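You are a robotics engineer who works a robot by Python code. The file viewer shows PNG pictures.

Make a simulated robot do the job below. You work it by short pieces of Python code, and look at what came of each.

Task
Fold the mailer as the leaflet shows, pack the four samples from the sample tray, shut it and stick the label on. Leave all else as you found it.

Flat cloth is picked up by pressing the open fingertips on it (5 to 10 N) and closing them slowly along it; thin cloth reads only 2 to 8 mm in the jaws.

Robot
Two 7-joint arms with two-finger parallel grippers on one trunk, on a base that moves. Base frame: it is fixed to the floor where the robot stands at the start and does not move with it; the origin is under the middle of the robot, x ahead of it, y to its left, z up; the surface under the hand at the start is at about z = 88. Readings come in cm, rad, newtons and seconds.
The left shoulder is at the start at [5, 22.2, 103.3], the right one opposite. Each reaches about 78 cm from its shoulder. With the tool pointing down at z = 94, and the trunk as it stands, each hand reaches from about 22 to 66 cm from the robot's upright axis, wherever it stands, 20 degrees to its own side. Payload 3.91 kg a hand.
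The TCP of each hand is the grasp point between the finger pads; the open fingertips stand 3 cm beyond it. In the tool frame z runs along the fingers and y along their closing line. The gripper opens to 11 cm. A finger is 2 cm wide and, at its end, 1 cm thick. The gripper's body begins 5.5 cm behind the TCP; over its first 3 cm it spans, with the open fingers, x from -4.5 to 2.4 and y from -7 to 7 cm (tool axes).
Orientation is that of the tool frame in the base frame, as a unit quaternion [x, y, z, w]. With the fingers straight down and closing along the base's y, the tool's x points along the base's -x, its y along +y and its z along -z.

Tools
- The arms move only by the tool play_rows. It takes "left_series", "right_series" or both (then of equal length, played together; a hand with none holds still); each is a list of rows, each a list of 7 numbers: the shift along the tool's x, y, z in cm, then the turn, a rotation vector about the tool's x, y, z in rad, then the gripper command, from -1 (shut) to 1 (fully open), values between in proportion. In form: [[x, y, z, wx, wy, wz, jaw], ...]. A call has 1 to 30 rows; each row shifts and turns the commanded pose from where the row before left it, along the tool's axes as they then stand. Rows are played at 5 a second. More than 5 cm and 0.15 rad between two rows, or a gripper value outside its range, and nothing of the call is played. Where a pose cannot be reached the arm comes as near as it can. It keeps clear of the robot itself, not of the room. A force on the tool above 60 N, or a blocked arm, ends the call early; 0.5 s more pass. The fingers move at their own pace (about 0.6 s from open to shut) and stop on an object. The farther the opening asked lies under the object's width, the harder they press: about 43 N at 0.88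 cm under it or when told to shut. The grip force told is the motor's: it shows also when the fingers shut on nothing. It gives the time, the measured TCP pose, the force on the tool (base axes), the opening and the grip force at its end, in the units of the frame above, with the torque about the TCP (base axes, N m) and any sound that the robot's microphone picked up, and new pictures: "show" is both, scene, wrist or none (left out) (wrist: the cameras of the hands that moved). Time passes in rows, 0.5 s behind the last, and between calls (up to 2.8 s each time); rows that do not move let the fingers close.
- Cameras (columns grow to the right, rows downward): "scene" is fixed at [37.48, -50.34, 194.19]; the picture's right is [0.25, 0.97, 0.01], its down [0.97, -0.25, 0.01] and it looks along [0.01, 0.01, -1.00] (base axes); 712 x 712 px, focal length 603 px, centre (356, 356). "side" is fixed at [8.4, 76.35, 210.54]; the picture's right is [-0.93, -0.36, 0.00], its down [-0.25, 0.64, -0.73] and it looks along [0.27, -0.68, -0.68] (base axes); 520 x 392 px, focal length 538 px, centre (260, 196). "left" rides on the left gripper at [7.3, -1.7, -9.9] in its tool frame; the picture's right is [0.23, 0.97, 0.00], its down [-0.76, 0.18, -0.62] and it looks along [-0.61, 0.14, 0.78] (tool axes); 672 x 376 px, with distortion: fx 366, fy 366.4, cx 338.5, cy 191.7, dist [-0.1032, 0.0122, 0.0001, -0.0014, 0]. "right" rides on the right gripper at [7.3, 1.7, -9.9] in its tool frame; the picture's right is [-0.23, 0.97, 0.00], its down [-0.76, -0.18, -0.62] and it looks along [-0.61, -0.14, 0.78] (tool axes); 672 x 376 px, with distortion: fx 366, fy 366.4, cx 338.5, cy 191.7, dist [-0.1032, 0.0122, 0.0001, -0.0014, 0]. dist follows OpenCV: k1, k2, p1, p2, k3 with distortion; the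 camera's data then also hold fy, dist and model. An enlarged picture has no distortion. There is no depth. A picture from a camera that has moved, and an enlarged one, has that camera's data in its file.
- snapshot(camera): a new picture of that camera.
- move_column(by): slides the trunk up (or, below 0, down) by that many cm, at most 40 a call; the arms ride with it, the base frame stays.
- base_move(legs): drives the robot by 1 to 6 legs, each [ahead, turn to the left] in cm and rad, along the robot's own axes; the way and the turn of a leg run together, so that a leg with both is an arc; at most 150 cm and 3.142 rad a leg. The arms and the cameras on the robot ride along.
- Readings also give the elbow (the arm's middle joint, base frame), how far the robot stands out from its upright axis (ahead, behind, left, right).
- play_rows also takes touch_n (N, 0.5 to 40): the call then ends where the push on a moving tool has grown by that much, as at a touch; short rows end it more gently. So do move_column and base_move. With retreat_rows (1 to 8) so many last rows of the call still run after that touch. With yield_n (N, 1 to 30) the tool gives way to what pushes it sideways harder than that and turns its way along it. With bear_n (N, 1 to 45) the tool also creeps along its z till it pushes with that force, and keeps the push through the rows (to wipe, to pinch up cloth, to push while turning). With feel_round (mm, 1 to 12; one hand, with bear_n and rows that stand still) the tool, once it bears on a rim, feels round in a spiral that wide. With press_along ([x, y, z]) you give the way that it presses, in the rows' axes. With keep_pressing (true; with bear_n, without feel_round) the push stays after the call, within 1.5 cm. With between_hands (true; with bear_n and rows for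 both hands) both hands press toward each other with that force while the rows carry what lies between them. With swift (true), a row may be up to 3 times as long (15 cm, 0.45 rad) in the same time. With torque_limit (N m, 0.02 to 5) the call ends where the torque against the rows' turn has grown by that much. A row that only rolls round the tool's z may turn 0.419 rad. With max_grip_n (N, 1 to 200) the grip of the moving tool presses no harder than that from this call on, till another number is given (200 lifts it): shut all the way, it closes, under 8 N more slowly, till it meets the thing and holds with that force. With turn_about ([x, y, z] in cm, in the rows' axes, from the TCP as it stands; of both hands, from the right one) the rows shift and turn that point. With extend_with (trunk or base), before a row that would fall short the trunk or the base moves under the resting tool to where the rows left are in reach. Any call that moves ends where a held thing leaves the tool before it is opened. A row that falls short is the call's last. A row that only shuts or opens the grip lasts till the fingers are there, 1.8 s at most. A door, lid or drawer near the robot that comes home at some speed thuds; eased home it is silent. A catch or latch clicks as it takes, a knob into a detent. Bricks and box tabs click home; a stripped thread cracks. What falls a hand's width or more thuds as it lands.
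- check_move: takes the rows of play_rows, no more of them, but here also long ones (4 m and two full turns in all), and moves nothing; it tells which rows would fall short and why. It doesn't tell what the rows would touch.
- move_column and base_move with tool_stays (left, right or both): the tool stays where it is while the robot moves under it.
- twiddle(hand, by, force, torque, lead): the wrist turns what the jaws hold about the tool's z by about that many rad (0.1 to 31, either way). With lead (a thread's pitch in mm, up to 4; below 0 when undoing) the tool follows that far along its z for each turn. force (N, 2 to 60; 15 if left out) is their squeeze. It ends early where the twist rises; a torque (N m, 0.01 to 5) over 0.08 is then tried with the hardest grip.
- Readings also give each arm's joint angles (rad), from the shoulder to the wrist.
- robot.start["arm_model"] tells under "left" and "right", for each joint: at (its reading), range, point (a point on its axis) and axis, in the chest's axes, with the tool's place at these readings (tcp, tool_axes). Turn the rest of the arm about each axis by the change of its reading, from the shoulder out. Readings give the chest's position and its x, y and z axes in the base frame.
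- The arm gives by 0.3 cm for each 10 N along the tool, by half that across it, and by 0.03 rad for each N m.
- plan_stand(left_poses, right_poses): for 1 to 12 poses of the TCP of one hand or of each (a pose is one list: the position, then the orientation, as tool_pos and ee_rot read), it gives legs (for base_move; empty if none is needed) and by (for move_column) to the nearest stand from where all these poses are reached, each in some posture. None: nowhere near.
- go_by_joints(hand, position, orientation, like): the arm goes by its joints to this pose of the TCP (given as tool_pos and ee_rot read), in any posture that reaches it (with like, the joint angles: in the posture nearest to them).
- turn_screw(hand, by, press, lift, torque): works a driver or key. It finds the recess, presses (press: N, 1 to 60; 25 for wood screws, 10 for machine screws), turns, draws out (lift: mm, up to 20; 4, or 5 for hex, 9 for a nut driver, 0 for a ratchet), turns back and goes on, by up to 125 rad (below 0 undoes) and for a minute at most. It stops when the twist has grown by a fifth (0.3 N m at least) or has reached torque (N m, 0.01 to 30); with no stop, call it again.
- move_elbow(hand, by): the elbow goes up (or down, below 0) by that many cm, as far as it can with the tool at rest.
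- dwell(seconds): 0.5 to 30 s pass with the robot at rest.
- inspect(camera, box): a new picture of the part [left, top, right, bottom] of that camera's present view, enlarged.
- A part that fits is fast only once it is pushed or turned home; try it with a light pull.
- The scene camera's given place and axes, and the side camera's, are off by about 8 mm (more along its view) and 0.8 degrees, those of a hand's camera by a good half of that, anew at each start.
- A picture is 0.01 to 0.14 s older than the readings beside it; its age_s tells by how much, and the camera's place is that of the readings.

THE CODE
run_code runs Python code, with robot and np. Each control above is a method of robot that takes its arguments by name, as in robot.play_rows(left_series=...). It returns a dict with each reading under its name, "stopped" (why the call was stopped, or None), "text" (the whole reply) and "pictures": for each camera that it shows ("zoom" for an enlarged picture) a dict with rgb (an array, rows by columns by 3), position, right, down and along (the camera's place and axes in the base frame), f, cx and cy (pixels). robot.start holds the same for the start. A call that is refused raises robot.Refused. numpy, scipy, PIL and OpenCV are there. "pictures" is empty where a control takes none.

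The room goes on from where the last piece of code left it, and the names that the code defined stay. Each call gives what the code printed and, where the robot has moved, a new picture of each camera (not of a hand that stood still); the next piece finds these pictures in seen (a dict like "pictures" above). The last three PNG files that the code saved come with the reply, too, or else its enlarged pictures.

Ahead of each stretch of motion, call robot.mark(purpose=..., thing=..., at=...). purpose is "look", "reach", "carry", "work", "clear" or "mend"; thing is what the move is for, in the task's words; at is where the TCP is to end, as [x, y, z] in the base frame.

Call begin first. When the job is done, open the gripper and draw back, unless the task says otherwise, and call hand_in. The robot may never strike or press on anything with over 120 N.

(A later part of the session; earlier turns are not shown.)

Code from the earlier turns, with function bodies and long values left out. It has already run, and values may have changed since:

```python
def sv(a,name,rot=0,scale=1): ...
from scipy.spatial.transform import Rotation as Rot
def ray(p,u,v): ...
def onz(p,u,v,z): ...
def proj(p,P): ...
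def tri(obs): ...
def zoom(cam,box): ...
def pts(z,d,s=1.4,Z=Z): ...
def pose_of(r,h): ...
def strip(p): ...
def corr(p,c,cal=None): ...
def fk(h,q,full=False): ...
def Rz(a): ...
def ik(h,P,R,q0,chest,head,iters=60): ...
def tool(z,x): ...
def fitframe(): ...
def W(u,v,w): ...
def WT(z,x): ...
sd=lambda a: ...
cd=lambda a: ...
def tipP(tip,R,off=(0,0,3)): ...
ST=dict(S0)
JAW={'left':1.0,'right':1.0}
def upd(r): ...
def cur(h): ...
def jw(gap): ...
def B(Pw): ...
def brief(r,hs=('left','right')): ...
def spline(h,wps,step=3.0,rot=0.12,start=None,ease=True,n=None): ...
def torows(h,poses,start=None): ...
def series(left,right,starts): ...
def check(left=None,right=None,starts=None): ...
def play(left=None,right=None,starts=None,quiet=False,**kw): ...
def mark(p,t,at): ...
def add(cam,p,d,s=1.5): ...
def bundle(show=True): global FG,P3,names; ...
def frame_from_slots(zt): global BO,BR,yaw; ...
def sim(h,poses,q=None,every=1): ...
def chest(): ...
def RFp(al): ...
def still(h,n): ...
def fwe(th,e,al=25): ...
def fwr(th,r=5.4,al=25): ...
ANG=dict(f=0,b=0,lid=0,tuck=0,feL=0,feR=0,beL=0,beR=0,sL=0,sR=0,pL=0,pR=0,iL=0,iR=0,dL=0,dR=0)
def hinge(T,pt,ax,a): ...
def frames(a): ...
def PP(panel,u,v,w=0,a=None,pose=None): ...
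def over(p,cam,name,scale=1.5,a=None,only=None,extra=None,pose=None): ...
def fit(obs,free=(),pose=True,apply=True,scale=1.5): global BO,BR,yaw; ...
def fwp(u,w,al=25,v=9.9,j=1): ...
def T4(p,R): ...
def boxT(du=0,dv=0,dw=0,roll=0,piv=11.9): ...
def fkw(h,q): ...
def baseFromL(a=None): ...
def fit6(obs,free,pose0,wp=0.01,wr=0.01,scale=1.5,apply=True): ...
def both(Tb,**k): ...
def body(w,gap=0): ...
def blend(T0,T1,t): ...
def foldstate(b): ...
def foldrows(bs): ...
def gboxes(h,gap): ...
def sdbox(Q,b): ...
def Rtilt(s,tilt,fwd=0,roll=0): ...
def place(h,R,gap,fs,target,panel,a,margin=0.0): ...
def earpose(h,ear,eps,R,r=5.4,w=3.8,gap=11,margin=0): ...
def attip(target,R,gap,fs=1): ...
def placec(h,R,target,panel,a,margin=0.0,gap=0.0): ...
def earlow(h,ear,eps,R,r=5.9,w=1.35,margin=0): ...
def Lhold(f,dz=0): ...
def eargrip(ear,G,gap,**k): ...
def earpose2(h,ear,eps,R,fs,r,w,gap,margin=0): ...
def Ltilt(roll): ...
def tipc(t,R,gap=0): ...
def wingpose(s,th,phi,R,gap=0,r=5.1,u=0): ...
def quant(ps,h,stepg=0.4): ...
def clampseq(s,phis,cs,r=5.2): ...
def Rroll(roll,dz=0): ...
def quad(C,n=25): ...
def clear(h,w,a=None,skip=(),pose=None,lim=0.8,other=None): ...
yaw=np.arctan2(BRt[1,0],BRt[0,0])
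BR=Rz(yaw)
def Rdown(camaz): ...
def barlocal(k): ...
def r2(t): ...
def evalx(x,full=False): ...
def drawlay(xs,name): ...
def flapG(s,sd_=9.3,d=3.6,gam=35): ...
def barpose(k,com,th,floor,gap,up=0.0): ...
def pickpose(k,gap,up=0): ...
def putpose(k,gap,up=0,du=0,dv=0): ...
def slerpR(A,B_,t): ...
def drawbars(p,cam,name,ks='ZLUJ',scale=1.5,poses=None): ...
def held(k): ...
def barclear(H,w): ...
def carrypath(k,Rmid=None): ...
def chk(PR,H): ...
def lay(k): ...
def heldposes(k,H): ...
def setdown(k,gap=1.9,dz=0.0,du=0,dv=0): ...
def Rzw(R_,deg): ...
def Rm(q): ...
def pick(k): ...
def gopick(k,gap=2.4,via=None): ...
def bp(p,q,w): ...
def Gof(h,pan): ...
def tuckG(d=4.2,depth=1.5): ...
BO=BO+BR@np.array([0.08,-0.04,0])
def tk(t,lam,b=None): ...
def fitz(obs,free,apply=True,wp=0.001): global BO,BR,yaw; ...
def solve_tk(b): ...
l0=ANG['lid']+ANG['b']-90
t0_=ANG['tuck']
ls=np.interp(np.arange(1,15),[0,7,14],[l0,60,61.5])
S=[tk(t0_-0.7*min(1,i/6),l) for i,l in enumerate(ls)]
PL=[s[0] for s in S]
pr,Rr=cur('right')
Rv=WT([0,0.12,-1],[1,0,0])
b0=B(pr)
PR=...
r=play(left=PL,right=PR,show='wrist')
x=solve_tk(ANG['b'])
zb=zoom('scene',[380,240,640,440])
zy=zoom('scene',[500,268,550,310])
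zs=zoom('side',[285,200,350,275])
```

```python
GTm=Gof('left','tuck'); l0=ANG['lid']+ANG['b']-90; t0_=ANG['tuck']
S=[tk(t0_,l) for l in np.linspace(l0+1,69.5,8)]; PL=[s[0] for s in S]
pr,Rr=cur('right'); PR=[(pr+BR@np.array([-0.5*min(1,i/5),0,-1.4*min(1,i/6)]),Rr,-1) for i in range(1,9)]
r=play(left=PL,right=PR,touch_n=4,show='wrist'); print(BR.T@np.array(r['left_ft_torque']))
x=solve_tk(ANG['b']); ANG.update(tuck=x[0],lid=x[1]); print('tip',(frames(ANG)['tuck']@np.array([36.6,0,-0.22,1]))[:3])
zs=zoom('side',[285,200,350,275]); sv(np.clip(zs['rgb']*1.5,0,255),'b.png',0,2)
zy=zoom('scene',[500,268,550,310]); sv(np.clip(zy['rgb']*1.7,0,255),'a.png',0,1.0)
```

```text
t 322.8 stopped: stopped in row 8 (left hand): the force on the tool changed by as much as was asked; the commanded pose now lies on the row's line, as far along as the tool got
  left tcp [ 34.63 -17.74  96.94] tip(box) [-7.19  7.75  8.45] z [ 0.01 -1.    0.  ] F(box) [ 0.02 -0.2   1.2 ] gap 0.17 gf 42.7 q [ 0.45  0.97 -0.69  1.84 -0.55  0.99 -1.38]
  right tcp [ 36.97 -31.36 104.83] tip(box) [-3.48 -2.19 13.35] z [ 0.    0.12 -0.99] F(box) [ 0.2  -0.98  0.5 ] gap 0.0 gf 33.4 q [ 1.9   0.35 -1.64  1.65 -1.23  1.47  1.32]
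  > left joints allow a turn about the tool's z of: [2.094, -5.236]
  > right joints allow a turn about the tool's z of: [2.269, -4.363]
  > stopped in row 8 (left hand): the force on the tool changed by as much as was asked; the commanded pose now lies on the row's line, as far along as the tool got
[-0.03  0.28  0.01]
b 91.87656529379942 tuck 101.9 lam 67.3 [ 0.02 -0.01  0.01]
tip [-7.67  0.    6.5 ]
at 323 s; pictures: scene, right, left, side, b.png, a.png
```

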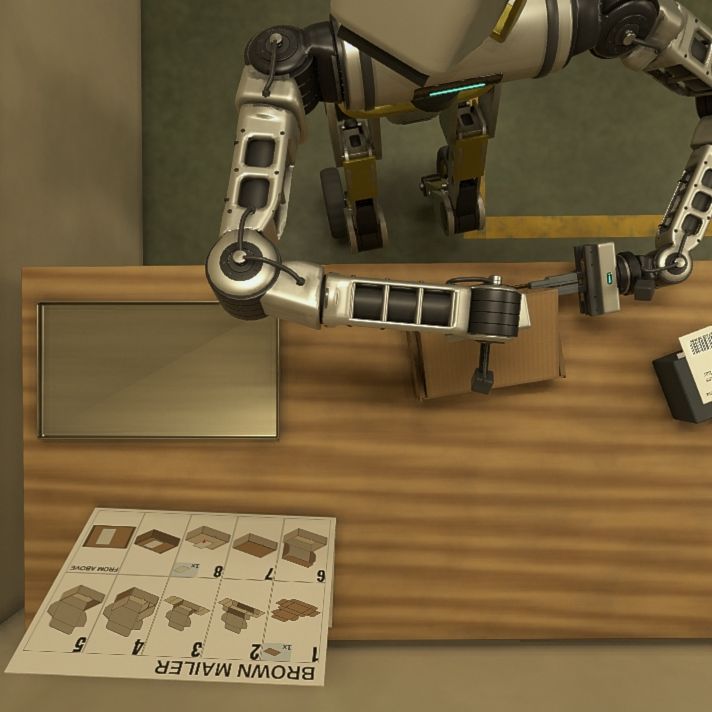

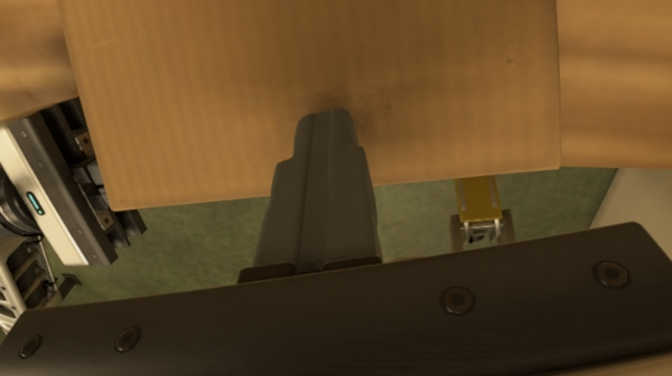

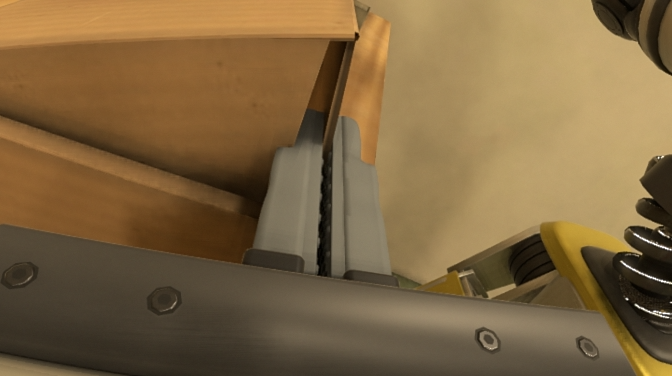

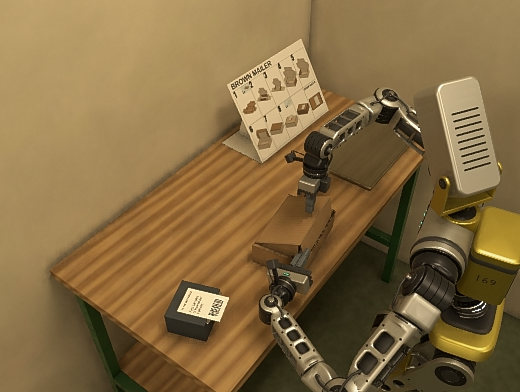

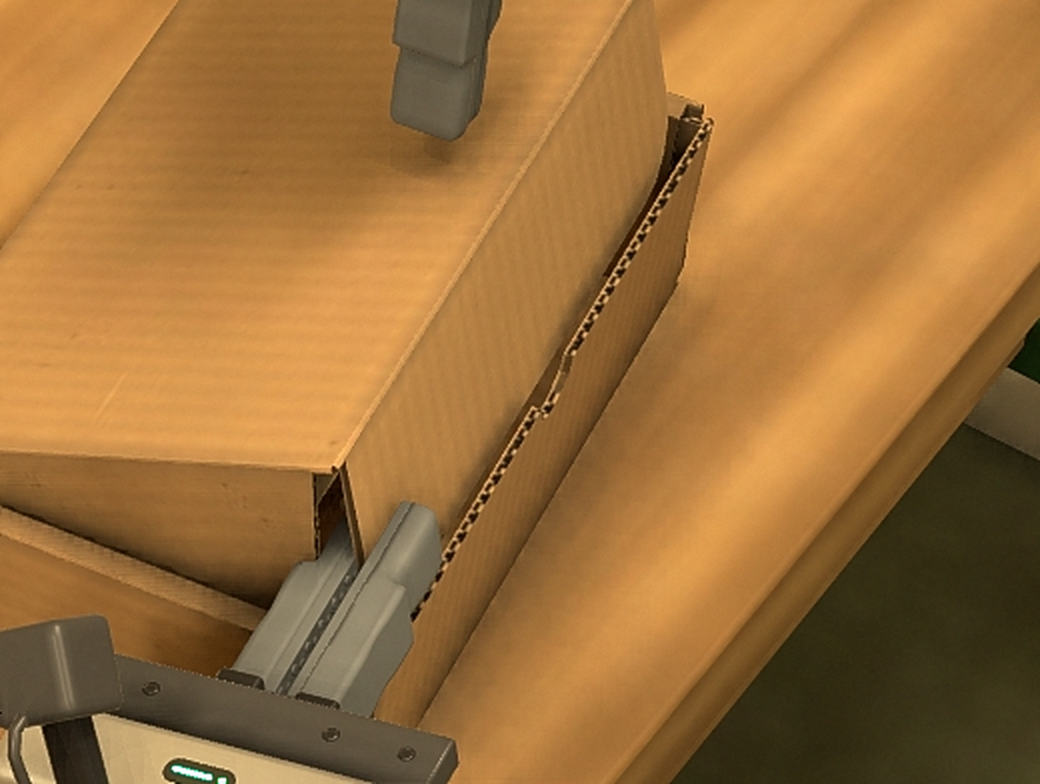

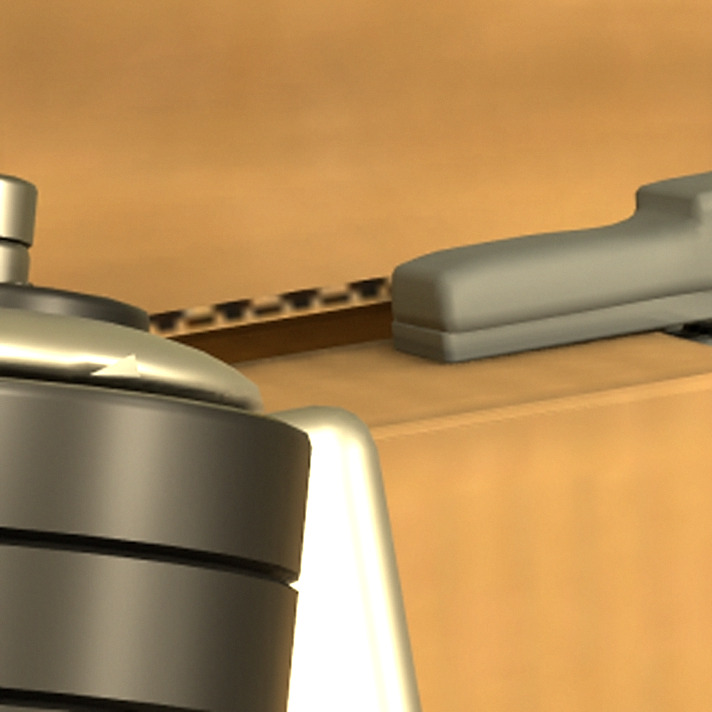

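```python
pr,Rr=cur('right')
mark('reach','lid of the mailer',pr-np.array([0,0,1.3]))
r=play(right=[(pr-np.array([0,0,d]),Rr,-1) for d in (0.4,0.8,1.05,1.3,1.55,1.8,2.05)],touch_n=3)
print(BR.T@np.array(r['left_contact_force']),B(cur('left')[0]))
```

```text
t 324.3 stopped: stopped in row 5 (right hand): the force on the tool changed by as much as was asked; the commanded pose now lies on the row's line, as far along as the tool got
  right tcp [ 37.07 -31.19 103.98] tip(box) [-3.39 -2.01 12.5 ] z [ 0.    0.12 -0.99] F(box) [-0.38 -0.24  1.2 ] gap 0.0 gf 32.8 q [ 1.89  0.35 -1.65  1.66 -1.25  1.46  1.32]
  > right joints allow a turn about the tool's z of: [2.269, -4.363]
  > stopped in row 5 (right hand): the force on the tool changed by as much as was asked; the commanded pose now lies on the row's line, as far along as the tool got
[-0.23  0.28  0.9 ] [-7.18 10.75  8.46]
at 324 s; pictures: scene, right, side
```

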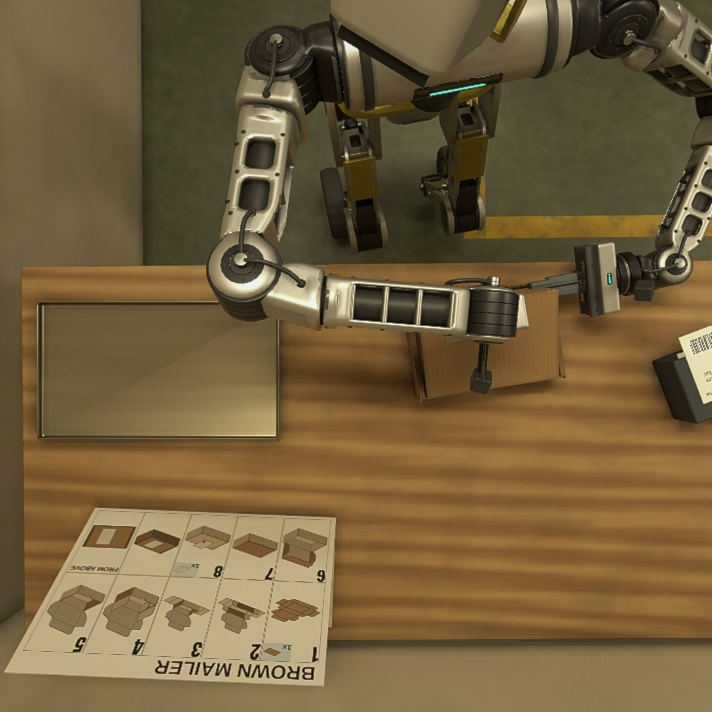

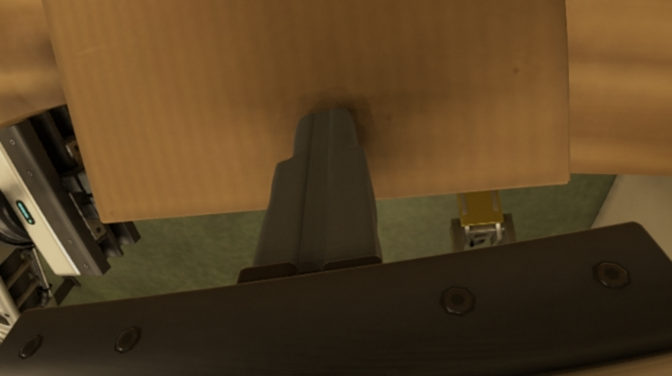

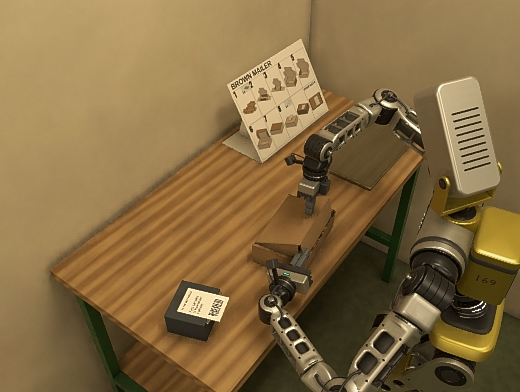

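```python
pl,Rl=cur('left'); pr,Rr=cur('right'); HG=np.array([7.5,0,7.2]); c0=B(pr+2.8*Rr[:,2])+np.array([-0.9,0,0])
def onarc(dl):
    c1=HG+Rot.from_rotvec([0,-np.radians(dl),0]).apply(c0-HG); return pr+BR@(c1-c0)
print(B(onarc(3.3))-B(pr),B(onarc(25))-B(pr))
p1=pl+BR@np.array([-0.25,0,0.05]); g=jw(0.7)
PL=[(p1,Rl,-1),(p1,Rl,g),(p1,Rl,g),(p1,Rl,g),(p1,Rl,g),(p1,Rl,g)]+[(p1+BR@np.array([-0.1,d,0.25]),Rl,g) for d in (0.8,2,3.3,4.3)]
PR=[(onarc(d),Rr,-1) for d in (0.2,0.3,0.5,1.8,3.2,3.6,3.6,3.6,3.8,4.2)]
mark('clear','tuck flap of the lid',PL[-1][0])
r=play(left=PL,right=PR,show='wrist')
zs=zoom('side',[265,200,350,275]); sv(np.clip(zs['rgb']*1.5,0,255),'b.png',0,2)
```

```text
[-0.3   0.   -0.69] [-1.22  0.   -5.5 ]
t 326.8 stopped: None
  left tcp [ 34.74 -13.26  97.22] tip(box) [-7.55 12.22  8.72] z [ 0. -1.  0.] F(box) [-1.91 -1.91  0.6 ] gap 0.73 gf 0.0 q [ 0.4   1.06 -0.61  1.8  -0.47  1.1  -1.44]
  right tcp [ 36.6  -31.14 103.04] tip(box) [-3.86 -2.   11.56] z [ 0.01  0.13 -0.99] F(box) [0.3  1.94 4.2 ] gap 0.0 gf 33.5 q [ 1.88  0.36 -1.66  1.69 -1.26  1.44  1.33]
  > left joints allow a turn about the tool's z of: [2.094, -4.887]
  > right joints allow a turn about the tool's z of: [2.269, -4.363]
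at 327 s; pictures: scene, right, left, side, b.png
```

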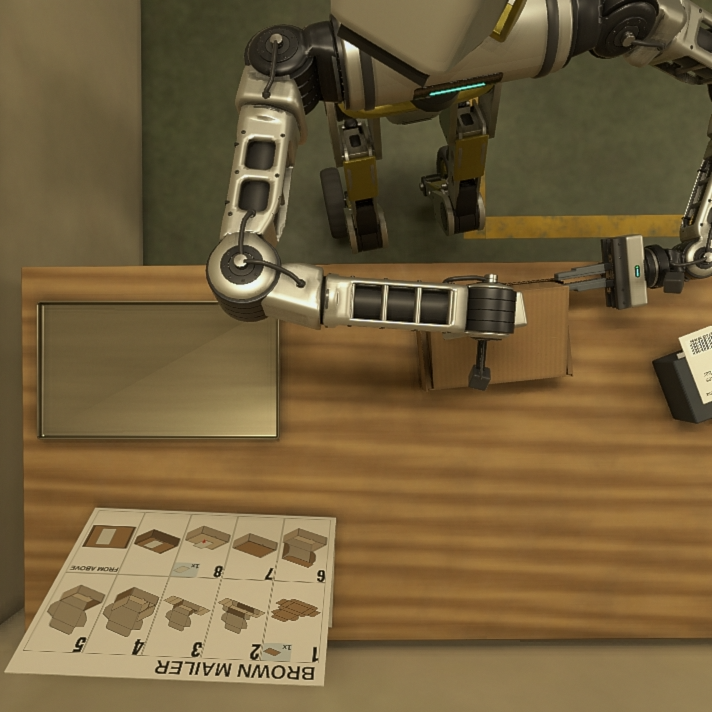

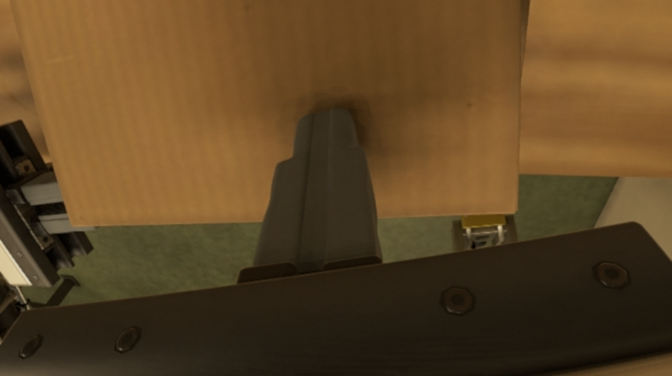

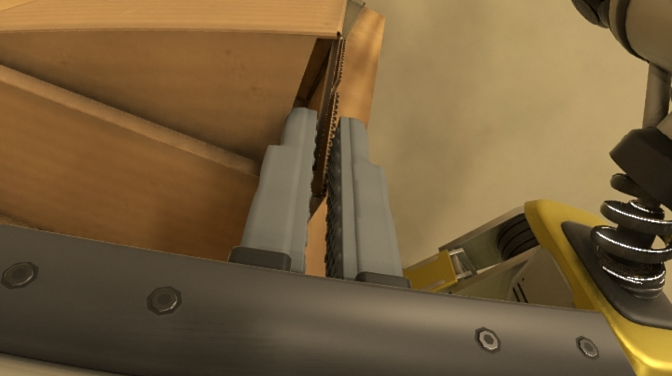

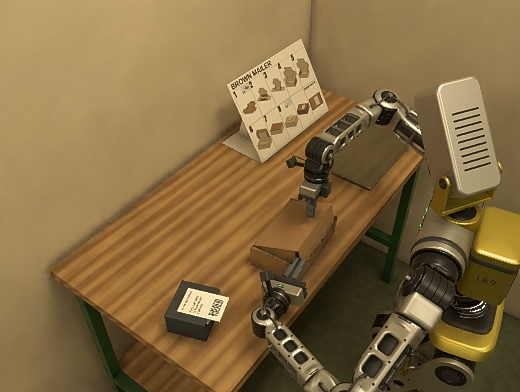

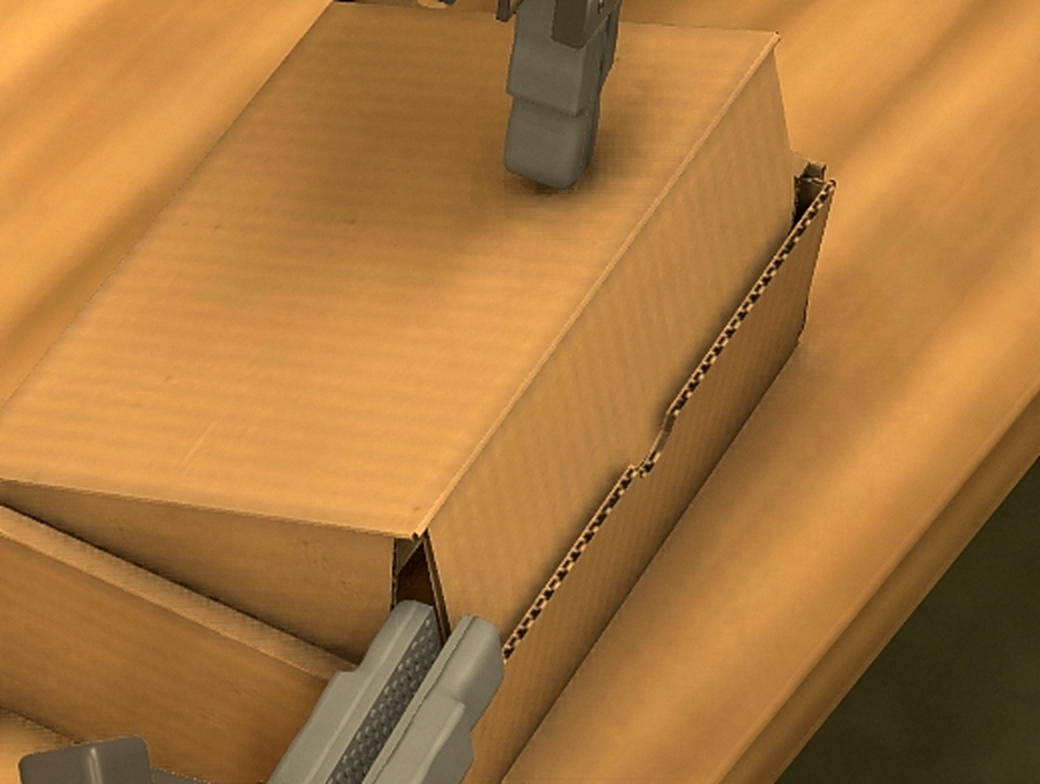

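```python
zb=zoom('scene',[380,240,640,440]); sv(zb['rgb'],'b.png',0,1.5)
zd=zoom('scene',[630,310,712,440]); sv(zd['rgb'],'a.png',0,1.5)
zs2=zoom('side',[150,265,250,350]); sv(zs2['rgb'],'c.png',0,2)
```

```text
at 327 s; pictures: b.png, a.png, c.png
```

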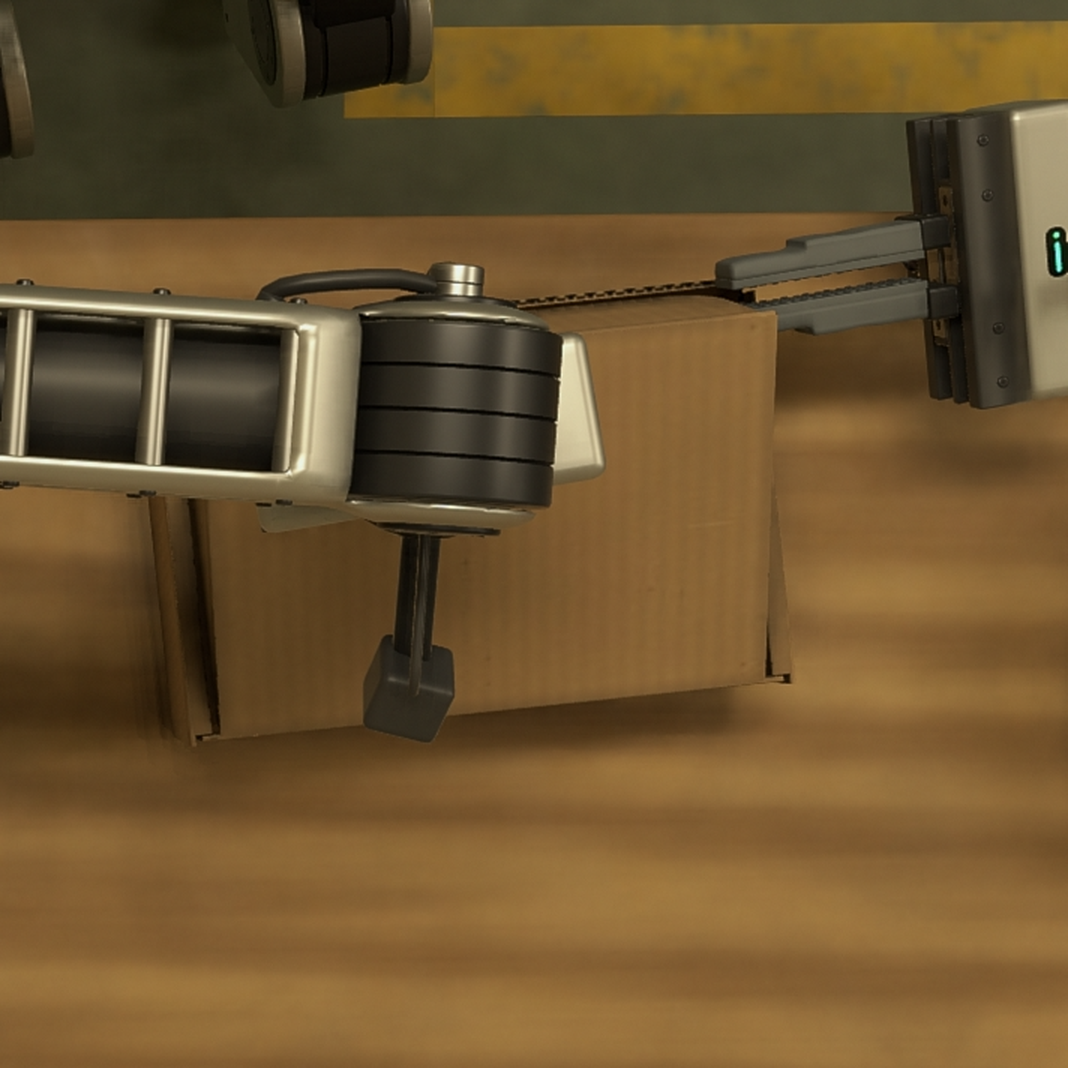

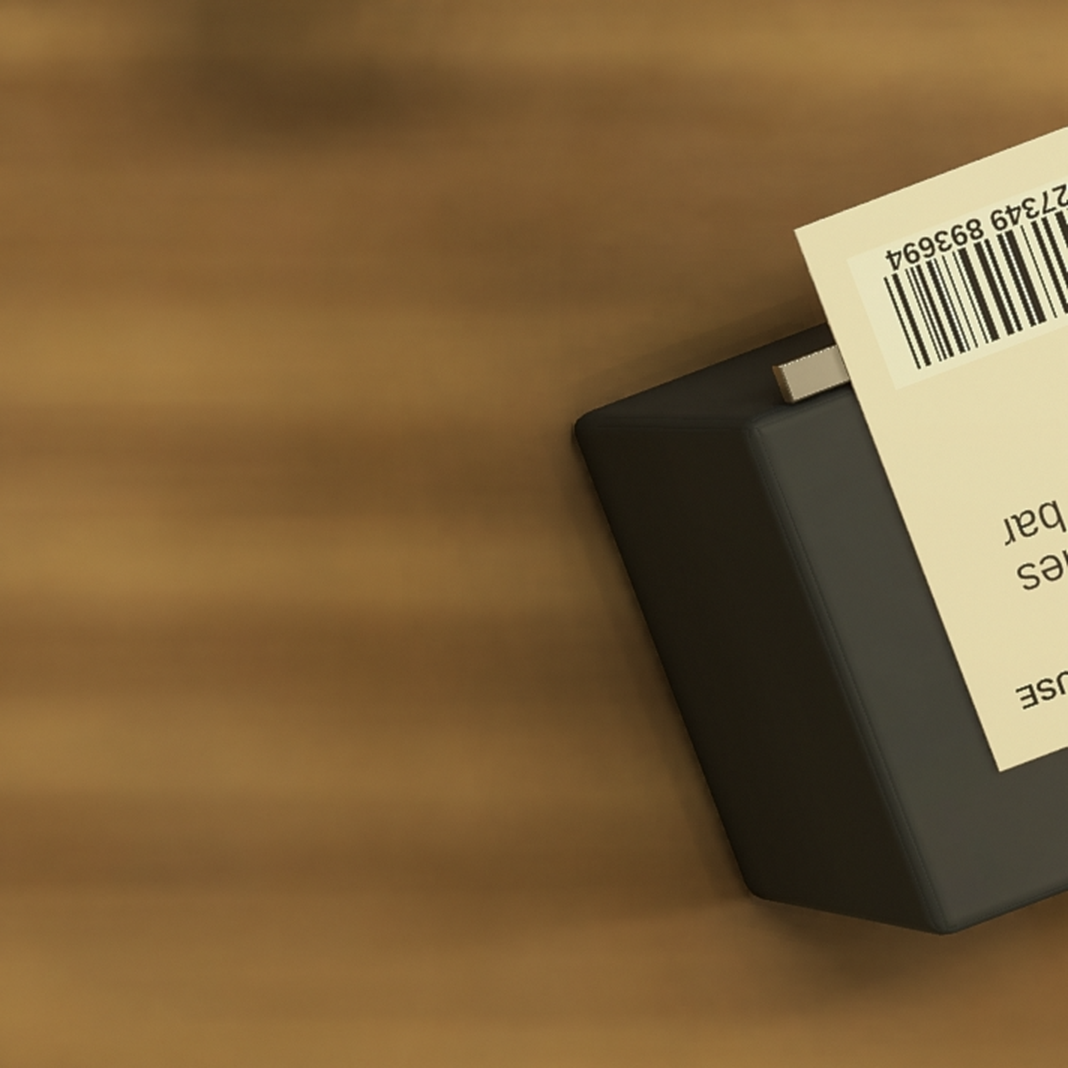

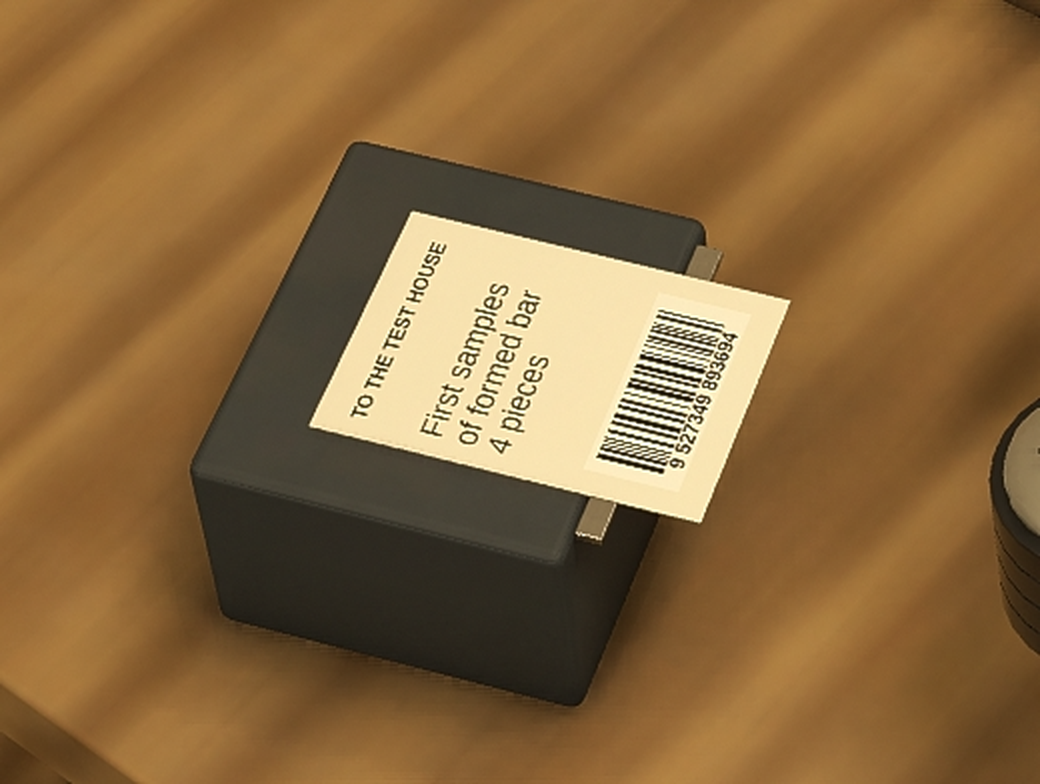

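```python
k=0.75
obs=[('scene',zb,'b',15.03,-11.6,-0.11,203,737),('scene',zb,'b',15.03,11.6,-0.11,782,678),('scene',zb,'sR',7.79,-19.22,-0.11,195,744),('scene',zb,'sL',7.79,19.22,-0.11,790,682),
('scene',zb,'lid',29.97,10.78,-0.18,776,311),('side',zs,'f',-14.96,-11.6,-0.11,831*k,184*k),('side',zs,'lid',29.97,-10.78,-0.18,777*k,36*k),('side',zs,'lid',29.97,10.78,-0.18,418*k,534*k)]
fitz(obs,('f','b','lid')); ANG.update(tuck=97,dL=88,dR=88); print(BO,np.degrees(yaw),ANG['b']+ANG['lid']-90)
cs_,cd_=corr(zs2,'side'),corr(zd,'scene')
print(tri([(cd_,795/1.5,230/1.5),(cs_,790/2,300/2)]),tri([(cd_,1000/1.5,771/1.5),(cs_,412/2,211/2)]),tri([(cd_,781/1.5,366/1.5),(cs_,723/2,250/2)]))
LABZ=95.85
LC=np.array([onz(cd_,795/1.5,230/1.5,LABZ),onz(cd_,1000/1.5,771/1.5,LABZ)]); print(LC,[onz(cs_,x/2,y/2,LABZ).round(2) for x,y in((790,300),(412,211),(309,427),(700,522))])
la=LC[1]-LC[0]; LL=np.linalg.norm(la); la/=LL; ll=np.cross([0,0,1],la); print(LL,np.degrees(np.arctan2(la[1],la[0])))
TL0=T4(LC[0]+ll*3.83,np.c_[la,ll,[0,0,1]])   # label frame: middle of the front edge
def labG(psi,depth):
    c_,s_=np.cos(np.radians(psi)),np.sin(np.radians(psi)); z=np.array([c_,-s_,0]); x=np.array([-s_,-c_,0])
    return T4(np.array([depth,0,0])-2.8*z,tool(z,x))
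def labT(pitch,h,du=0,dv=0):
    Rr_=BR@Rot.from_rotvec([0,np.radians(pitch),0]).as_matrix(); far=W(5.75+du,-2.05+dv,7.4+h)
    return T4(far-Rr_[:,0]*11.5,Rr_)
for psi in (0,15,25):
    G=labG(psi,1.8); M=TL0@G; w=(M[:3,3],M[:3,:3],jw(2))
    q=sim('left',spline('left',[w]),every=100)
    M2=labT(12,0)@G; w2=(M2[:3,3],M2[:3,:3],jw(0)); sim('left',spline('left',[w2],start=w[:2]),q,every=100)
    print(psi,clear('left',w2,dict(ANG,lid=90,b=90,tuck=90),lim=1.5))
```

```text
shift [-0.59  1.57 -3.2 ] {'f': 86.4, 'b': 91.8, 'lid': 67.0} res [-0.13 -0.02  0.11 -0.07 -0.09 -0.01  0.15  0.   -0.03  0.03  0.06 -0.13  0.02 -0.06 -0.11  0.1 ]
[ 40.11 -27.6   88.5 ] -9.098848816039096 68.8706053526891
(array([48.12,  0.93, 95.88]), [0.01, 0.01]) (array([59.45,  2.05, 95.89]), [0.0, 0.0]) (array([50.63,  0.  , 95.81]), [0.02, 0.02])
[[48.13  0.95 95.85]
 [59.46  2.07 95.85]] [array([48.12,  0.91, 95.85]), array([59.46,  2.03, 95.85]), array([58.69,  9.64, 95.85]), array([47.37,  8.48, 95.85])]
11.383786527942224 5.660196440586614
0 0.0 [ 0.39  1.09 -0.6   1.82 -0.49  1.07 -1.45] elbow [-36.1   42.45  11.52]
15 0.039 [ 2.21  1.62 -2.55  2.25 -2.84  0.34  0.08] elbow [-42.87  45.86  23.04]
16 0.082 [ 2.24  1.66 -2.55  2.27 -2.84  0.4   0.  ] elbow [-43.76  45.75  22.32]
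17 0.127 [ 2.27  1.71 -2.55  2.27 -2.84  0.44 -0.08] elbow [-44.66  45.58  21.49]
18 0.172 [ 2.3   1.76 -2.55  2.28 -2.84  0.48 -0.16] elbow [-45.61  45.32  20.5 ]
19 0.217 [ 2.33  1.81 -2.55  2.28 -2.84  0.5  -0.26] elbow [-46.65  44.95  19.31]
20 0.259 [ 2.36  1.88 -2.55  2.28 -2.84  0.51 -0.35] elbow [-47.8   44.39  17.86]
21 0.297 [ 2.39  1.95 -2.55  2.28 -2.84  0.5  -0.46] elbow [-49.02  43.61  16.15]
22 0.33 [ 2.42  2.04 -2.55  2.29 -2.84  0.48 -0.57] elbow [-50.21  42.58  14.28]
23 0.358 [ 2.44  2.12 -2.55  2.29 -2.84  0.46 -0.68] elbow [-51.24  41.39  12.43]
24 0.38 [ 2.47  2.19 -2.55  2.29 -2.84  0.44 -0.77] elbow [-52.01  40.18  10.77]
0 0.385 [ 2.46  2.18 -2.55  2.32 -2.84  0.47 -0.76] elbow [-51.97  40.38  11.09]
1 0.392 [ 2.45  2.16 -2.55  2.35 -2.84  0.5  -0.74] elbow [-51.84  40.69  11.56]
2 0.402 [ 2.44  2.13 -2.55  2.4  -2.84  0.54 -0.7 ] elbow [-51.53  41.18  12.25]
3 0.414 [ 2.43  2.08 -2.55  2.44 -2.84  0.6  -0.66] elbow [-50.87  41.94  13.31]
4 0.429 [ 2.42  1.99 -2.55  2.49 -2.84  0.68 -0.57] elbow [-49.38  43.19  15.2 ]
5 0.271 [ 2.04  0.39 -2.55  2.38 -2.84  1.8   0.93] elbow [-16.35  28.38  35.91]
6 0.222 [ 2.04  0.32 -2.55  2.4  -2.84  1.83  0.98] elbow [-15.56  26.53  35.99]
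7 0.171 [ 2.03  0.25 -2.55  2.42 -2.84  1.85  1.01] elbow [-14.9   24.65  36.06]
8 0.119 [ 2.03  0.19 -2.55  2.43 -2.84  1.86  1.05] elbow [-14.39  22.75  36.12]
9 0.067 [ 2.03  0.12 -2.55  2.43 -2.84  1.87  1.09] elbow [-14.02  20.87  36.18]
10 0.017 [ 2.03  0.06 -2.55  2.43 -2.84  1.86  1.12] elbow [-13.79  19.06  36.24]
15 0.0 [ 1.98 -0.11 -2.28  2.34 -2.65  1.88  1.01] elbow [-13.32  13.6   35.18]
0 [('lid', 'tip+', 1.14), ('tuck', 'fin+', 1.37)]
0 0.0 [ 0.39  1.08 -0.6   1.81 -0.48  1.08 -1.46] elbow [-36.08  42.4   11.45]
23 0.0 [ 1.86  1.41 -2.55  2.04 -0.99 -0.86 -2.25] elbow [-37.3   45.71  24.75]
0 0.0 [ 1.86  1.4  -2.55  2.08 -0.96 -0.87 -2.29] elbow [-37.04  45.68  24.82]
15 0.0 [ 1.58  0.41 -2.1   2.45 -0.16 -1.68 -2.72] elbow [-13.99  28.54  23.99]
15 [('lid', 'tip+', 1.09), ('tuck', 'fin+', 1.37)]
0 0.0 [ 0.39  1.08 -0.6   1.81 -0.48  1.08 -1.46] elbow [-36.06  42.38  11.41]
22 0.0 [-0.3   0.98  0.11  1.94 -0.8   0.01 -2.95] elbow [-45.96  40.7    8.44]
0 0.0 [-0.31  1.01  0.08  1.98 -0.79 -0.04 -2.94] elbow [-45.97  41.14   9.13]
15 0.0 [ 1.31  0.69 -1.87  2.47 -0.33 -1.3  -2.98] elbow [-19.44  35.47  17.86]
25 [('lid', 'tip+', 1.06), ('tuck', 'fin+', 1.37)]
at 327 s; pictures: none, as the robot has not moved
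```

```python
def labG(psi,depth):
    c_,s_=np.cos(np.radians(psi)),np.sin(np.radians(psi)); z=np.array([c_,-s_,0]); x=np.array([s_,c_,0])
    return T4(np.array([depth,0,0])-2.8*z,tool(z,x))
cp,cR=chest(); print(cp)
def simz(h,poses,q,dz):
    qs=[]
    for w in poses:
        q,e,el=ik(h,w[0],w[1],q,cp+np.array([0,0,dz]),cR,100); qs.append(np.r_[q,e])
    return np.array(qs),el
pl,Rl=cur('left')
for psi in (0,15,30):
  for dz in (0,8):
    G=labG(psi,1.8); M=TL0@G; w=(M[:3,3],M[:3,:3],jw(2)); pre=(w[0]-4*w[1][:,2],w[1],jw(2))
    P1=spline('left',[(pl+BR@np.array([-1,4,1.5]),Rl,0),pre,w]); Q1,_=simz('left',P1,np.array(ST['left_joint angles']),dz)
    M2=labT(12,0)@G; w2=(M2[:3,3],M2[:3,:3],jw(0)); Q2,el=simz('left',spline('left',[w2],start=w[:2]),Q1[-1,:7],dz)
    print(psi,dz,'pick',Q1[-1],'maxstep',np.abs(np.diff(Q1[:,:7],axis=0)).max().round(2),'\n   put',Q2[-1],'maxstep',np.abs(np.diff(Q2[:,:7],axis=0)).max().round(2),'err',Q1[:,7].max().round(3),Q2[:,7].max().round(3),'elbow',el,'wrist',w2[0]-19*w2[1][:,2])
```

```text
[ -4.65 -26.93 113.14]
0 0 pick [ 0.06 -0.2   0.51  2.12  0.56 -0.65 -2.24  0.  ] maxstep 0.36 
   put [-0.4  -0.38 -0.75  2.34 -0.89 -0.82 -1.39  0.  ] maxstep 0.14 err 0.0 0.0 elbow [ -8.06 -16.76  87.59] wrist [ 15.04 -25.66 102.45]
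0 8 pick [-0.12 -0.01  0.35  1.92  0.67 -0.28 -2.19  0.  ] maxstep 0.16 
   put [-0.55 -0.38 -0.59  2.18 -0.91 -0.47 -1.27  0.  ] maxstep 0.19 err 0.0 0.0 elbow [-11.72 -16.23  97.12] wrist [ 15.04 -25.66 102.45]
15 0 pick [-0.19  1.28 -0.26  2.04  2.2   0.52 -2.61  0.  ] maxstep 0.18 
   put [ 1.3   0.52 -1.88  2.45  2.84  1.62 -2.98  0.02] maxstep 0.33 err 0.0 0.015 elbow [ 28.65   5.91 105.37] wrist [ 16.65 -20.2  102.29]
15 8 pick [-0.24  0.59  0.09  1.84  0.97 -0.03 -1.95  0.  ] maxstep 0.16 
   put [-0.54 -0.38 -0.4   2.28  0.08 -0.55 -2.12  0.  ] maxstep 0.08 err 0.0 0.0 elbow [-11.37 -15.95  96.8 ] wrist [ 16.65 -20.2  102.29]
30 0 pick [-0.21  1.39 -0.25  1.88  1.32  0.38 -1.65  0.  ] maxstep 0.18 
   put [ 1.29  0.78 -1.84  2.47  2.79  1.12 -2.98  0.  ] maxstep 0.34 err 0.0 0.0 elbow [ 25.04  12.63 106.42] wrist [ 19.59 -15.35 101.84]
30 8 pick [-0.13  1.12 -0.34  1.68  0.81  0.38 -1.37  0.  ] maxstep 0.11 
   put [-0.28  0.11 -0.42  2.28  0.3  -0.62 -1.76  0.  ] maxstep 0.1 err 0.0 0.0 elbow [-4.17 -2.12 92.14] wrist [ 19.59 -15.35 101.84]
at 327 s; pictures: none, as the robot has not moved
```

```python
pl,Rl=cur('left'); pr,Rr=cur('right'); tip=B(pr+2.8*Rr[:,2]); print(tip)
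HG=np.array([7.5,0,7.2]); c0=tip+np.array([-0.85,0,0]); 
def onarc(dl):
    c1=HG+Rot.from_rotvec([0,-np.radians(dl),0]).apply(c0-HG); return pr+BR@(c1-c0)
ang=np.degrees(np.arctan2(c0[2]-7.25,HG[0]-c0[0])); print(ang,B(onarc(ang)+2.8*Rr[:,2]))
PR=[(onarc(d),Rr,-1) for d in np.r_[0,0.3,np.linspace(2,ang-2,7),ang-1,ang]]
PL=[(pl+BR@np.array([-0.25-0.1*d,d,0.15*d]),Rl,JAW['left']) for d in np.linspace(0.5,4.5,11)]
mark('work','lid of the mailer, pressed shut',PR[-1][0])
r=play(left=PL,right=PR,touch_n=12,show='wrist')
zs=zoom('side',[240,195,350,290]); sv(np.clip(zs['rgb']*1.4,0,255),'b.png',0,2)
```

```text
[-2.91 -3.7  11.76]
21.831049598574864 [-3.8  -3.7   7.25]
t 329.8 stopped: None
  left tcp [34.87 -8.81 97.87] tip(box) [-7.97 14.73  9.38] z [ 0.06 -1.    0.  ] F(box) [-0.66 -0.31 -1.3 ] gap 0.73 gf 0.2 q [ 0.34  1.14 -0.55  1.74 -0.39  1.22 -1.48]
  right tcp [ 35.9  -31.11  98.48] tip(box) [-3.61 -3.77  7.  ] z [-0.    0.12 -0.99] F(box) [0.35 0.97 1.6 ] gap 0.0 gf 33.2 q [ 1.81  0.37 -1.71  1.76 -1.34  1.36  1.38]
  > left joints allow a turn about the tool's z of: [2.094, -4.712]
  > right joints allow a turn about the tool's z of: [2.269, -4.363]
at 330 s; pictures: scene, right, left, side, b.png
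```

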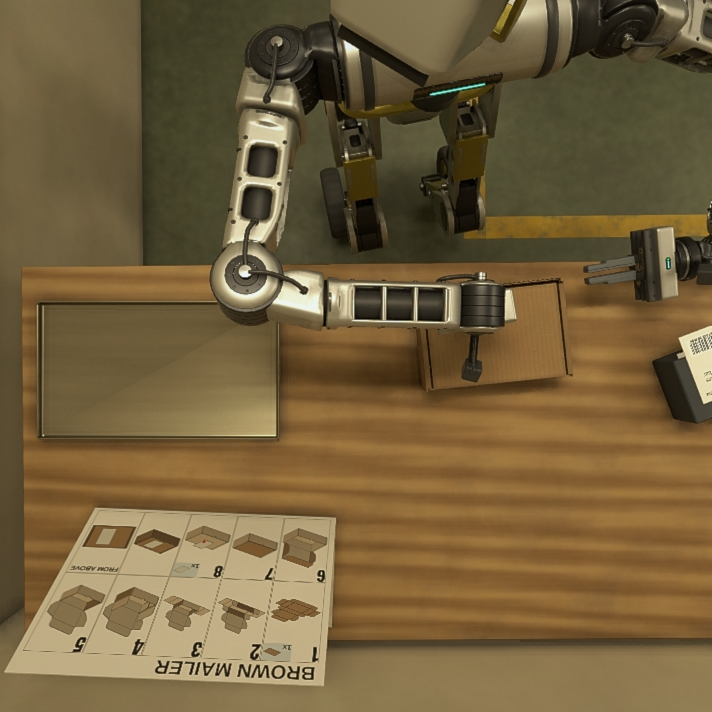

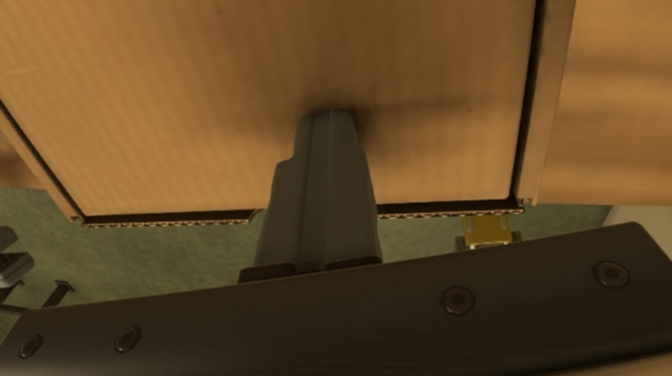

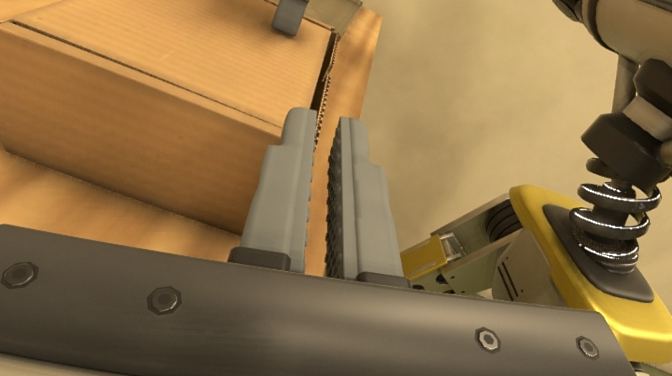

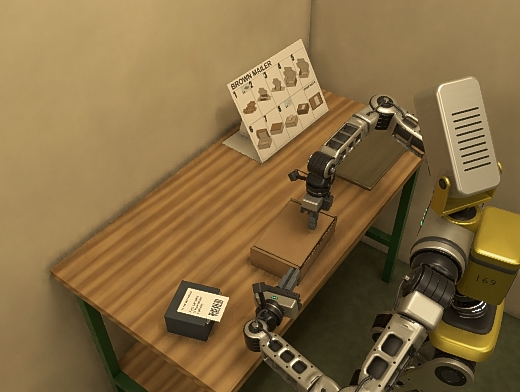

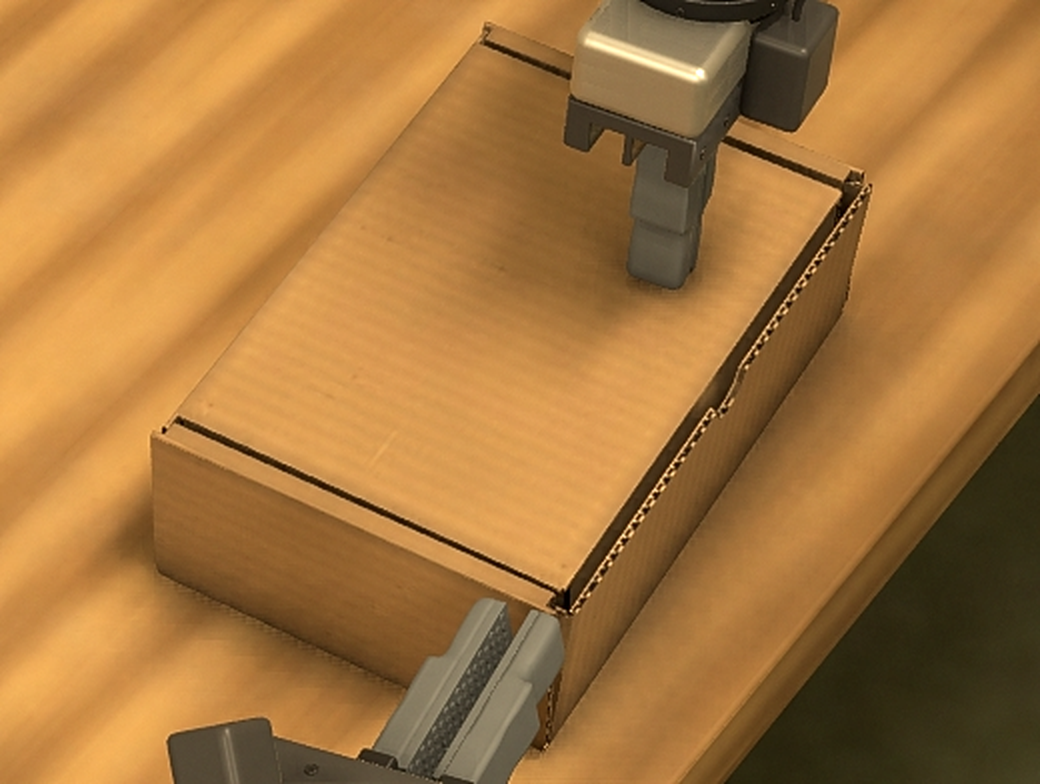

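```python
pr,Rr=cur('right'); b0=B(pr)
Rw=WT([0,0.25,-1],[1,0,0])
PR=[(pr+np.array([0,0,0.3]),Rr,-1)]+spline('right',[(W(b0[0]+0.3,b0[1]-0.5,b0[2]+2.5),Rr,-1),(W(3,-11,16),Rw,-1)],step=3,start=(pr+np.array([0,0,0.3]),Rr))
mark('clear','lid of the mailer',PR[-1][0])
r=play(right=PR,show='wrist')
zs=zoom('side',[240,195,350,290]); sv(np.clip(zs['rgb']*1.4,0,255),'b.png',0,2)
zb=zoom('scene',[400,250,600,420]); sv(zb['rgb'],'a.png',0,1.5)
zl=zoom('left',[0,0,400,225]); sv(zl['rgb'],'c.png',0,1.5)
```

```text
t 331.6 stopped: None
  right tcp [ 41.22 -38.83 104.33] tip(box) [  2.86 -10.18  12.92] z [-0.    0.24 -0.97] F(box) [-0.13  0.18  0.2 ] gap 0.0 gf 33.0 q [ 1.83  0.57 -1.61  1.61 -1.24  1.44  1.12]
  > right joints allow a turn about the tool's z of: [1.92, -4.189]
at 332 s; pictures: scene, right, side, b.png, a.png, c.png
```

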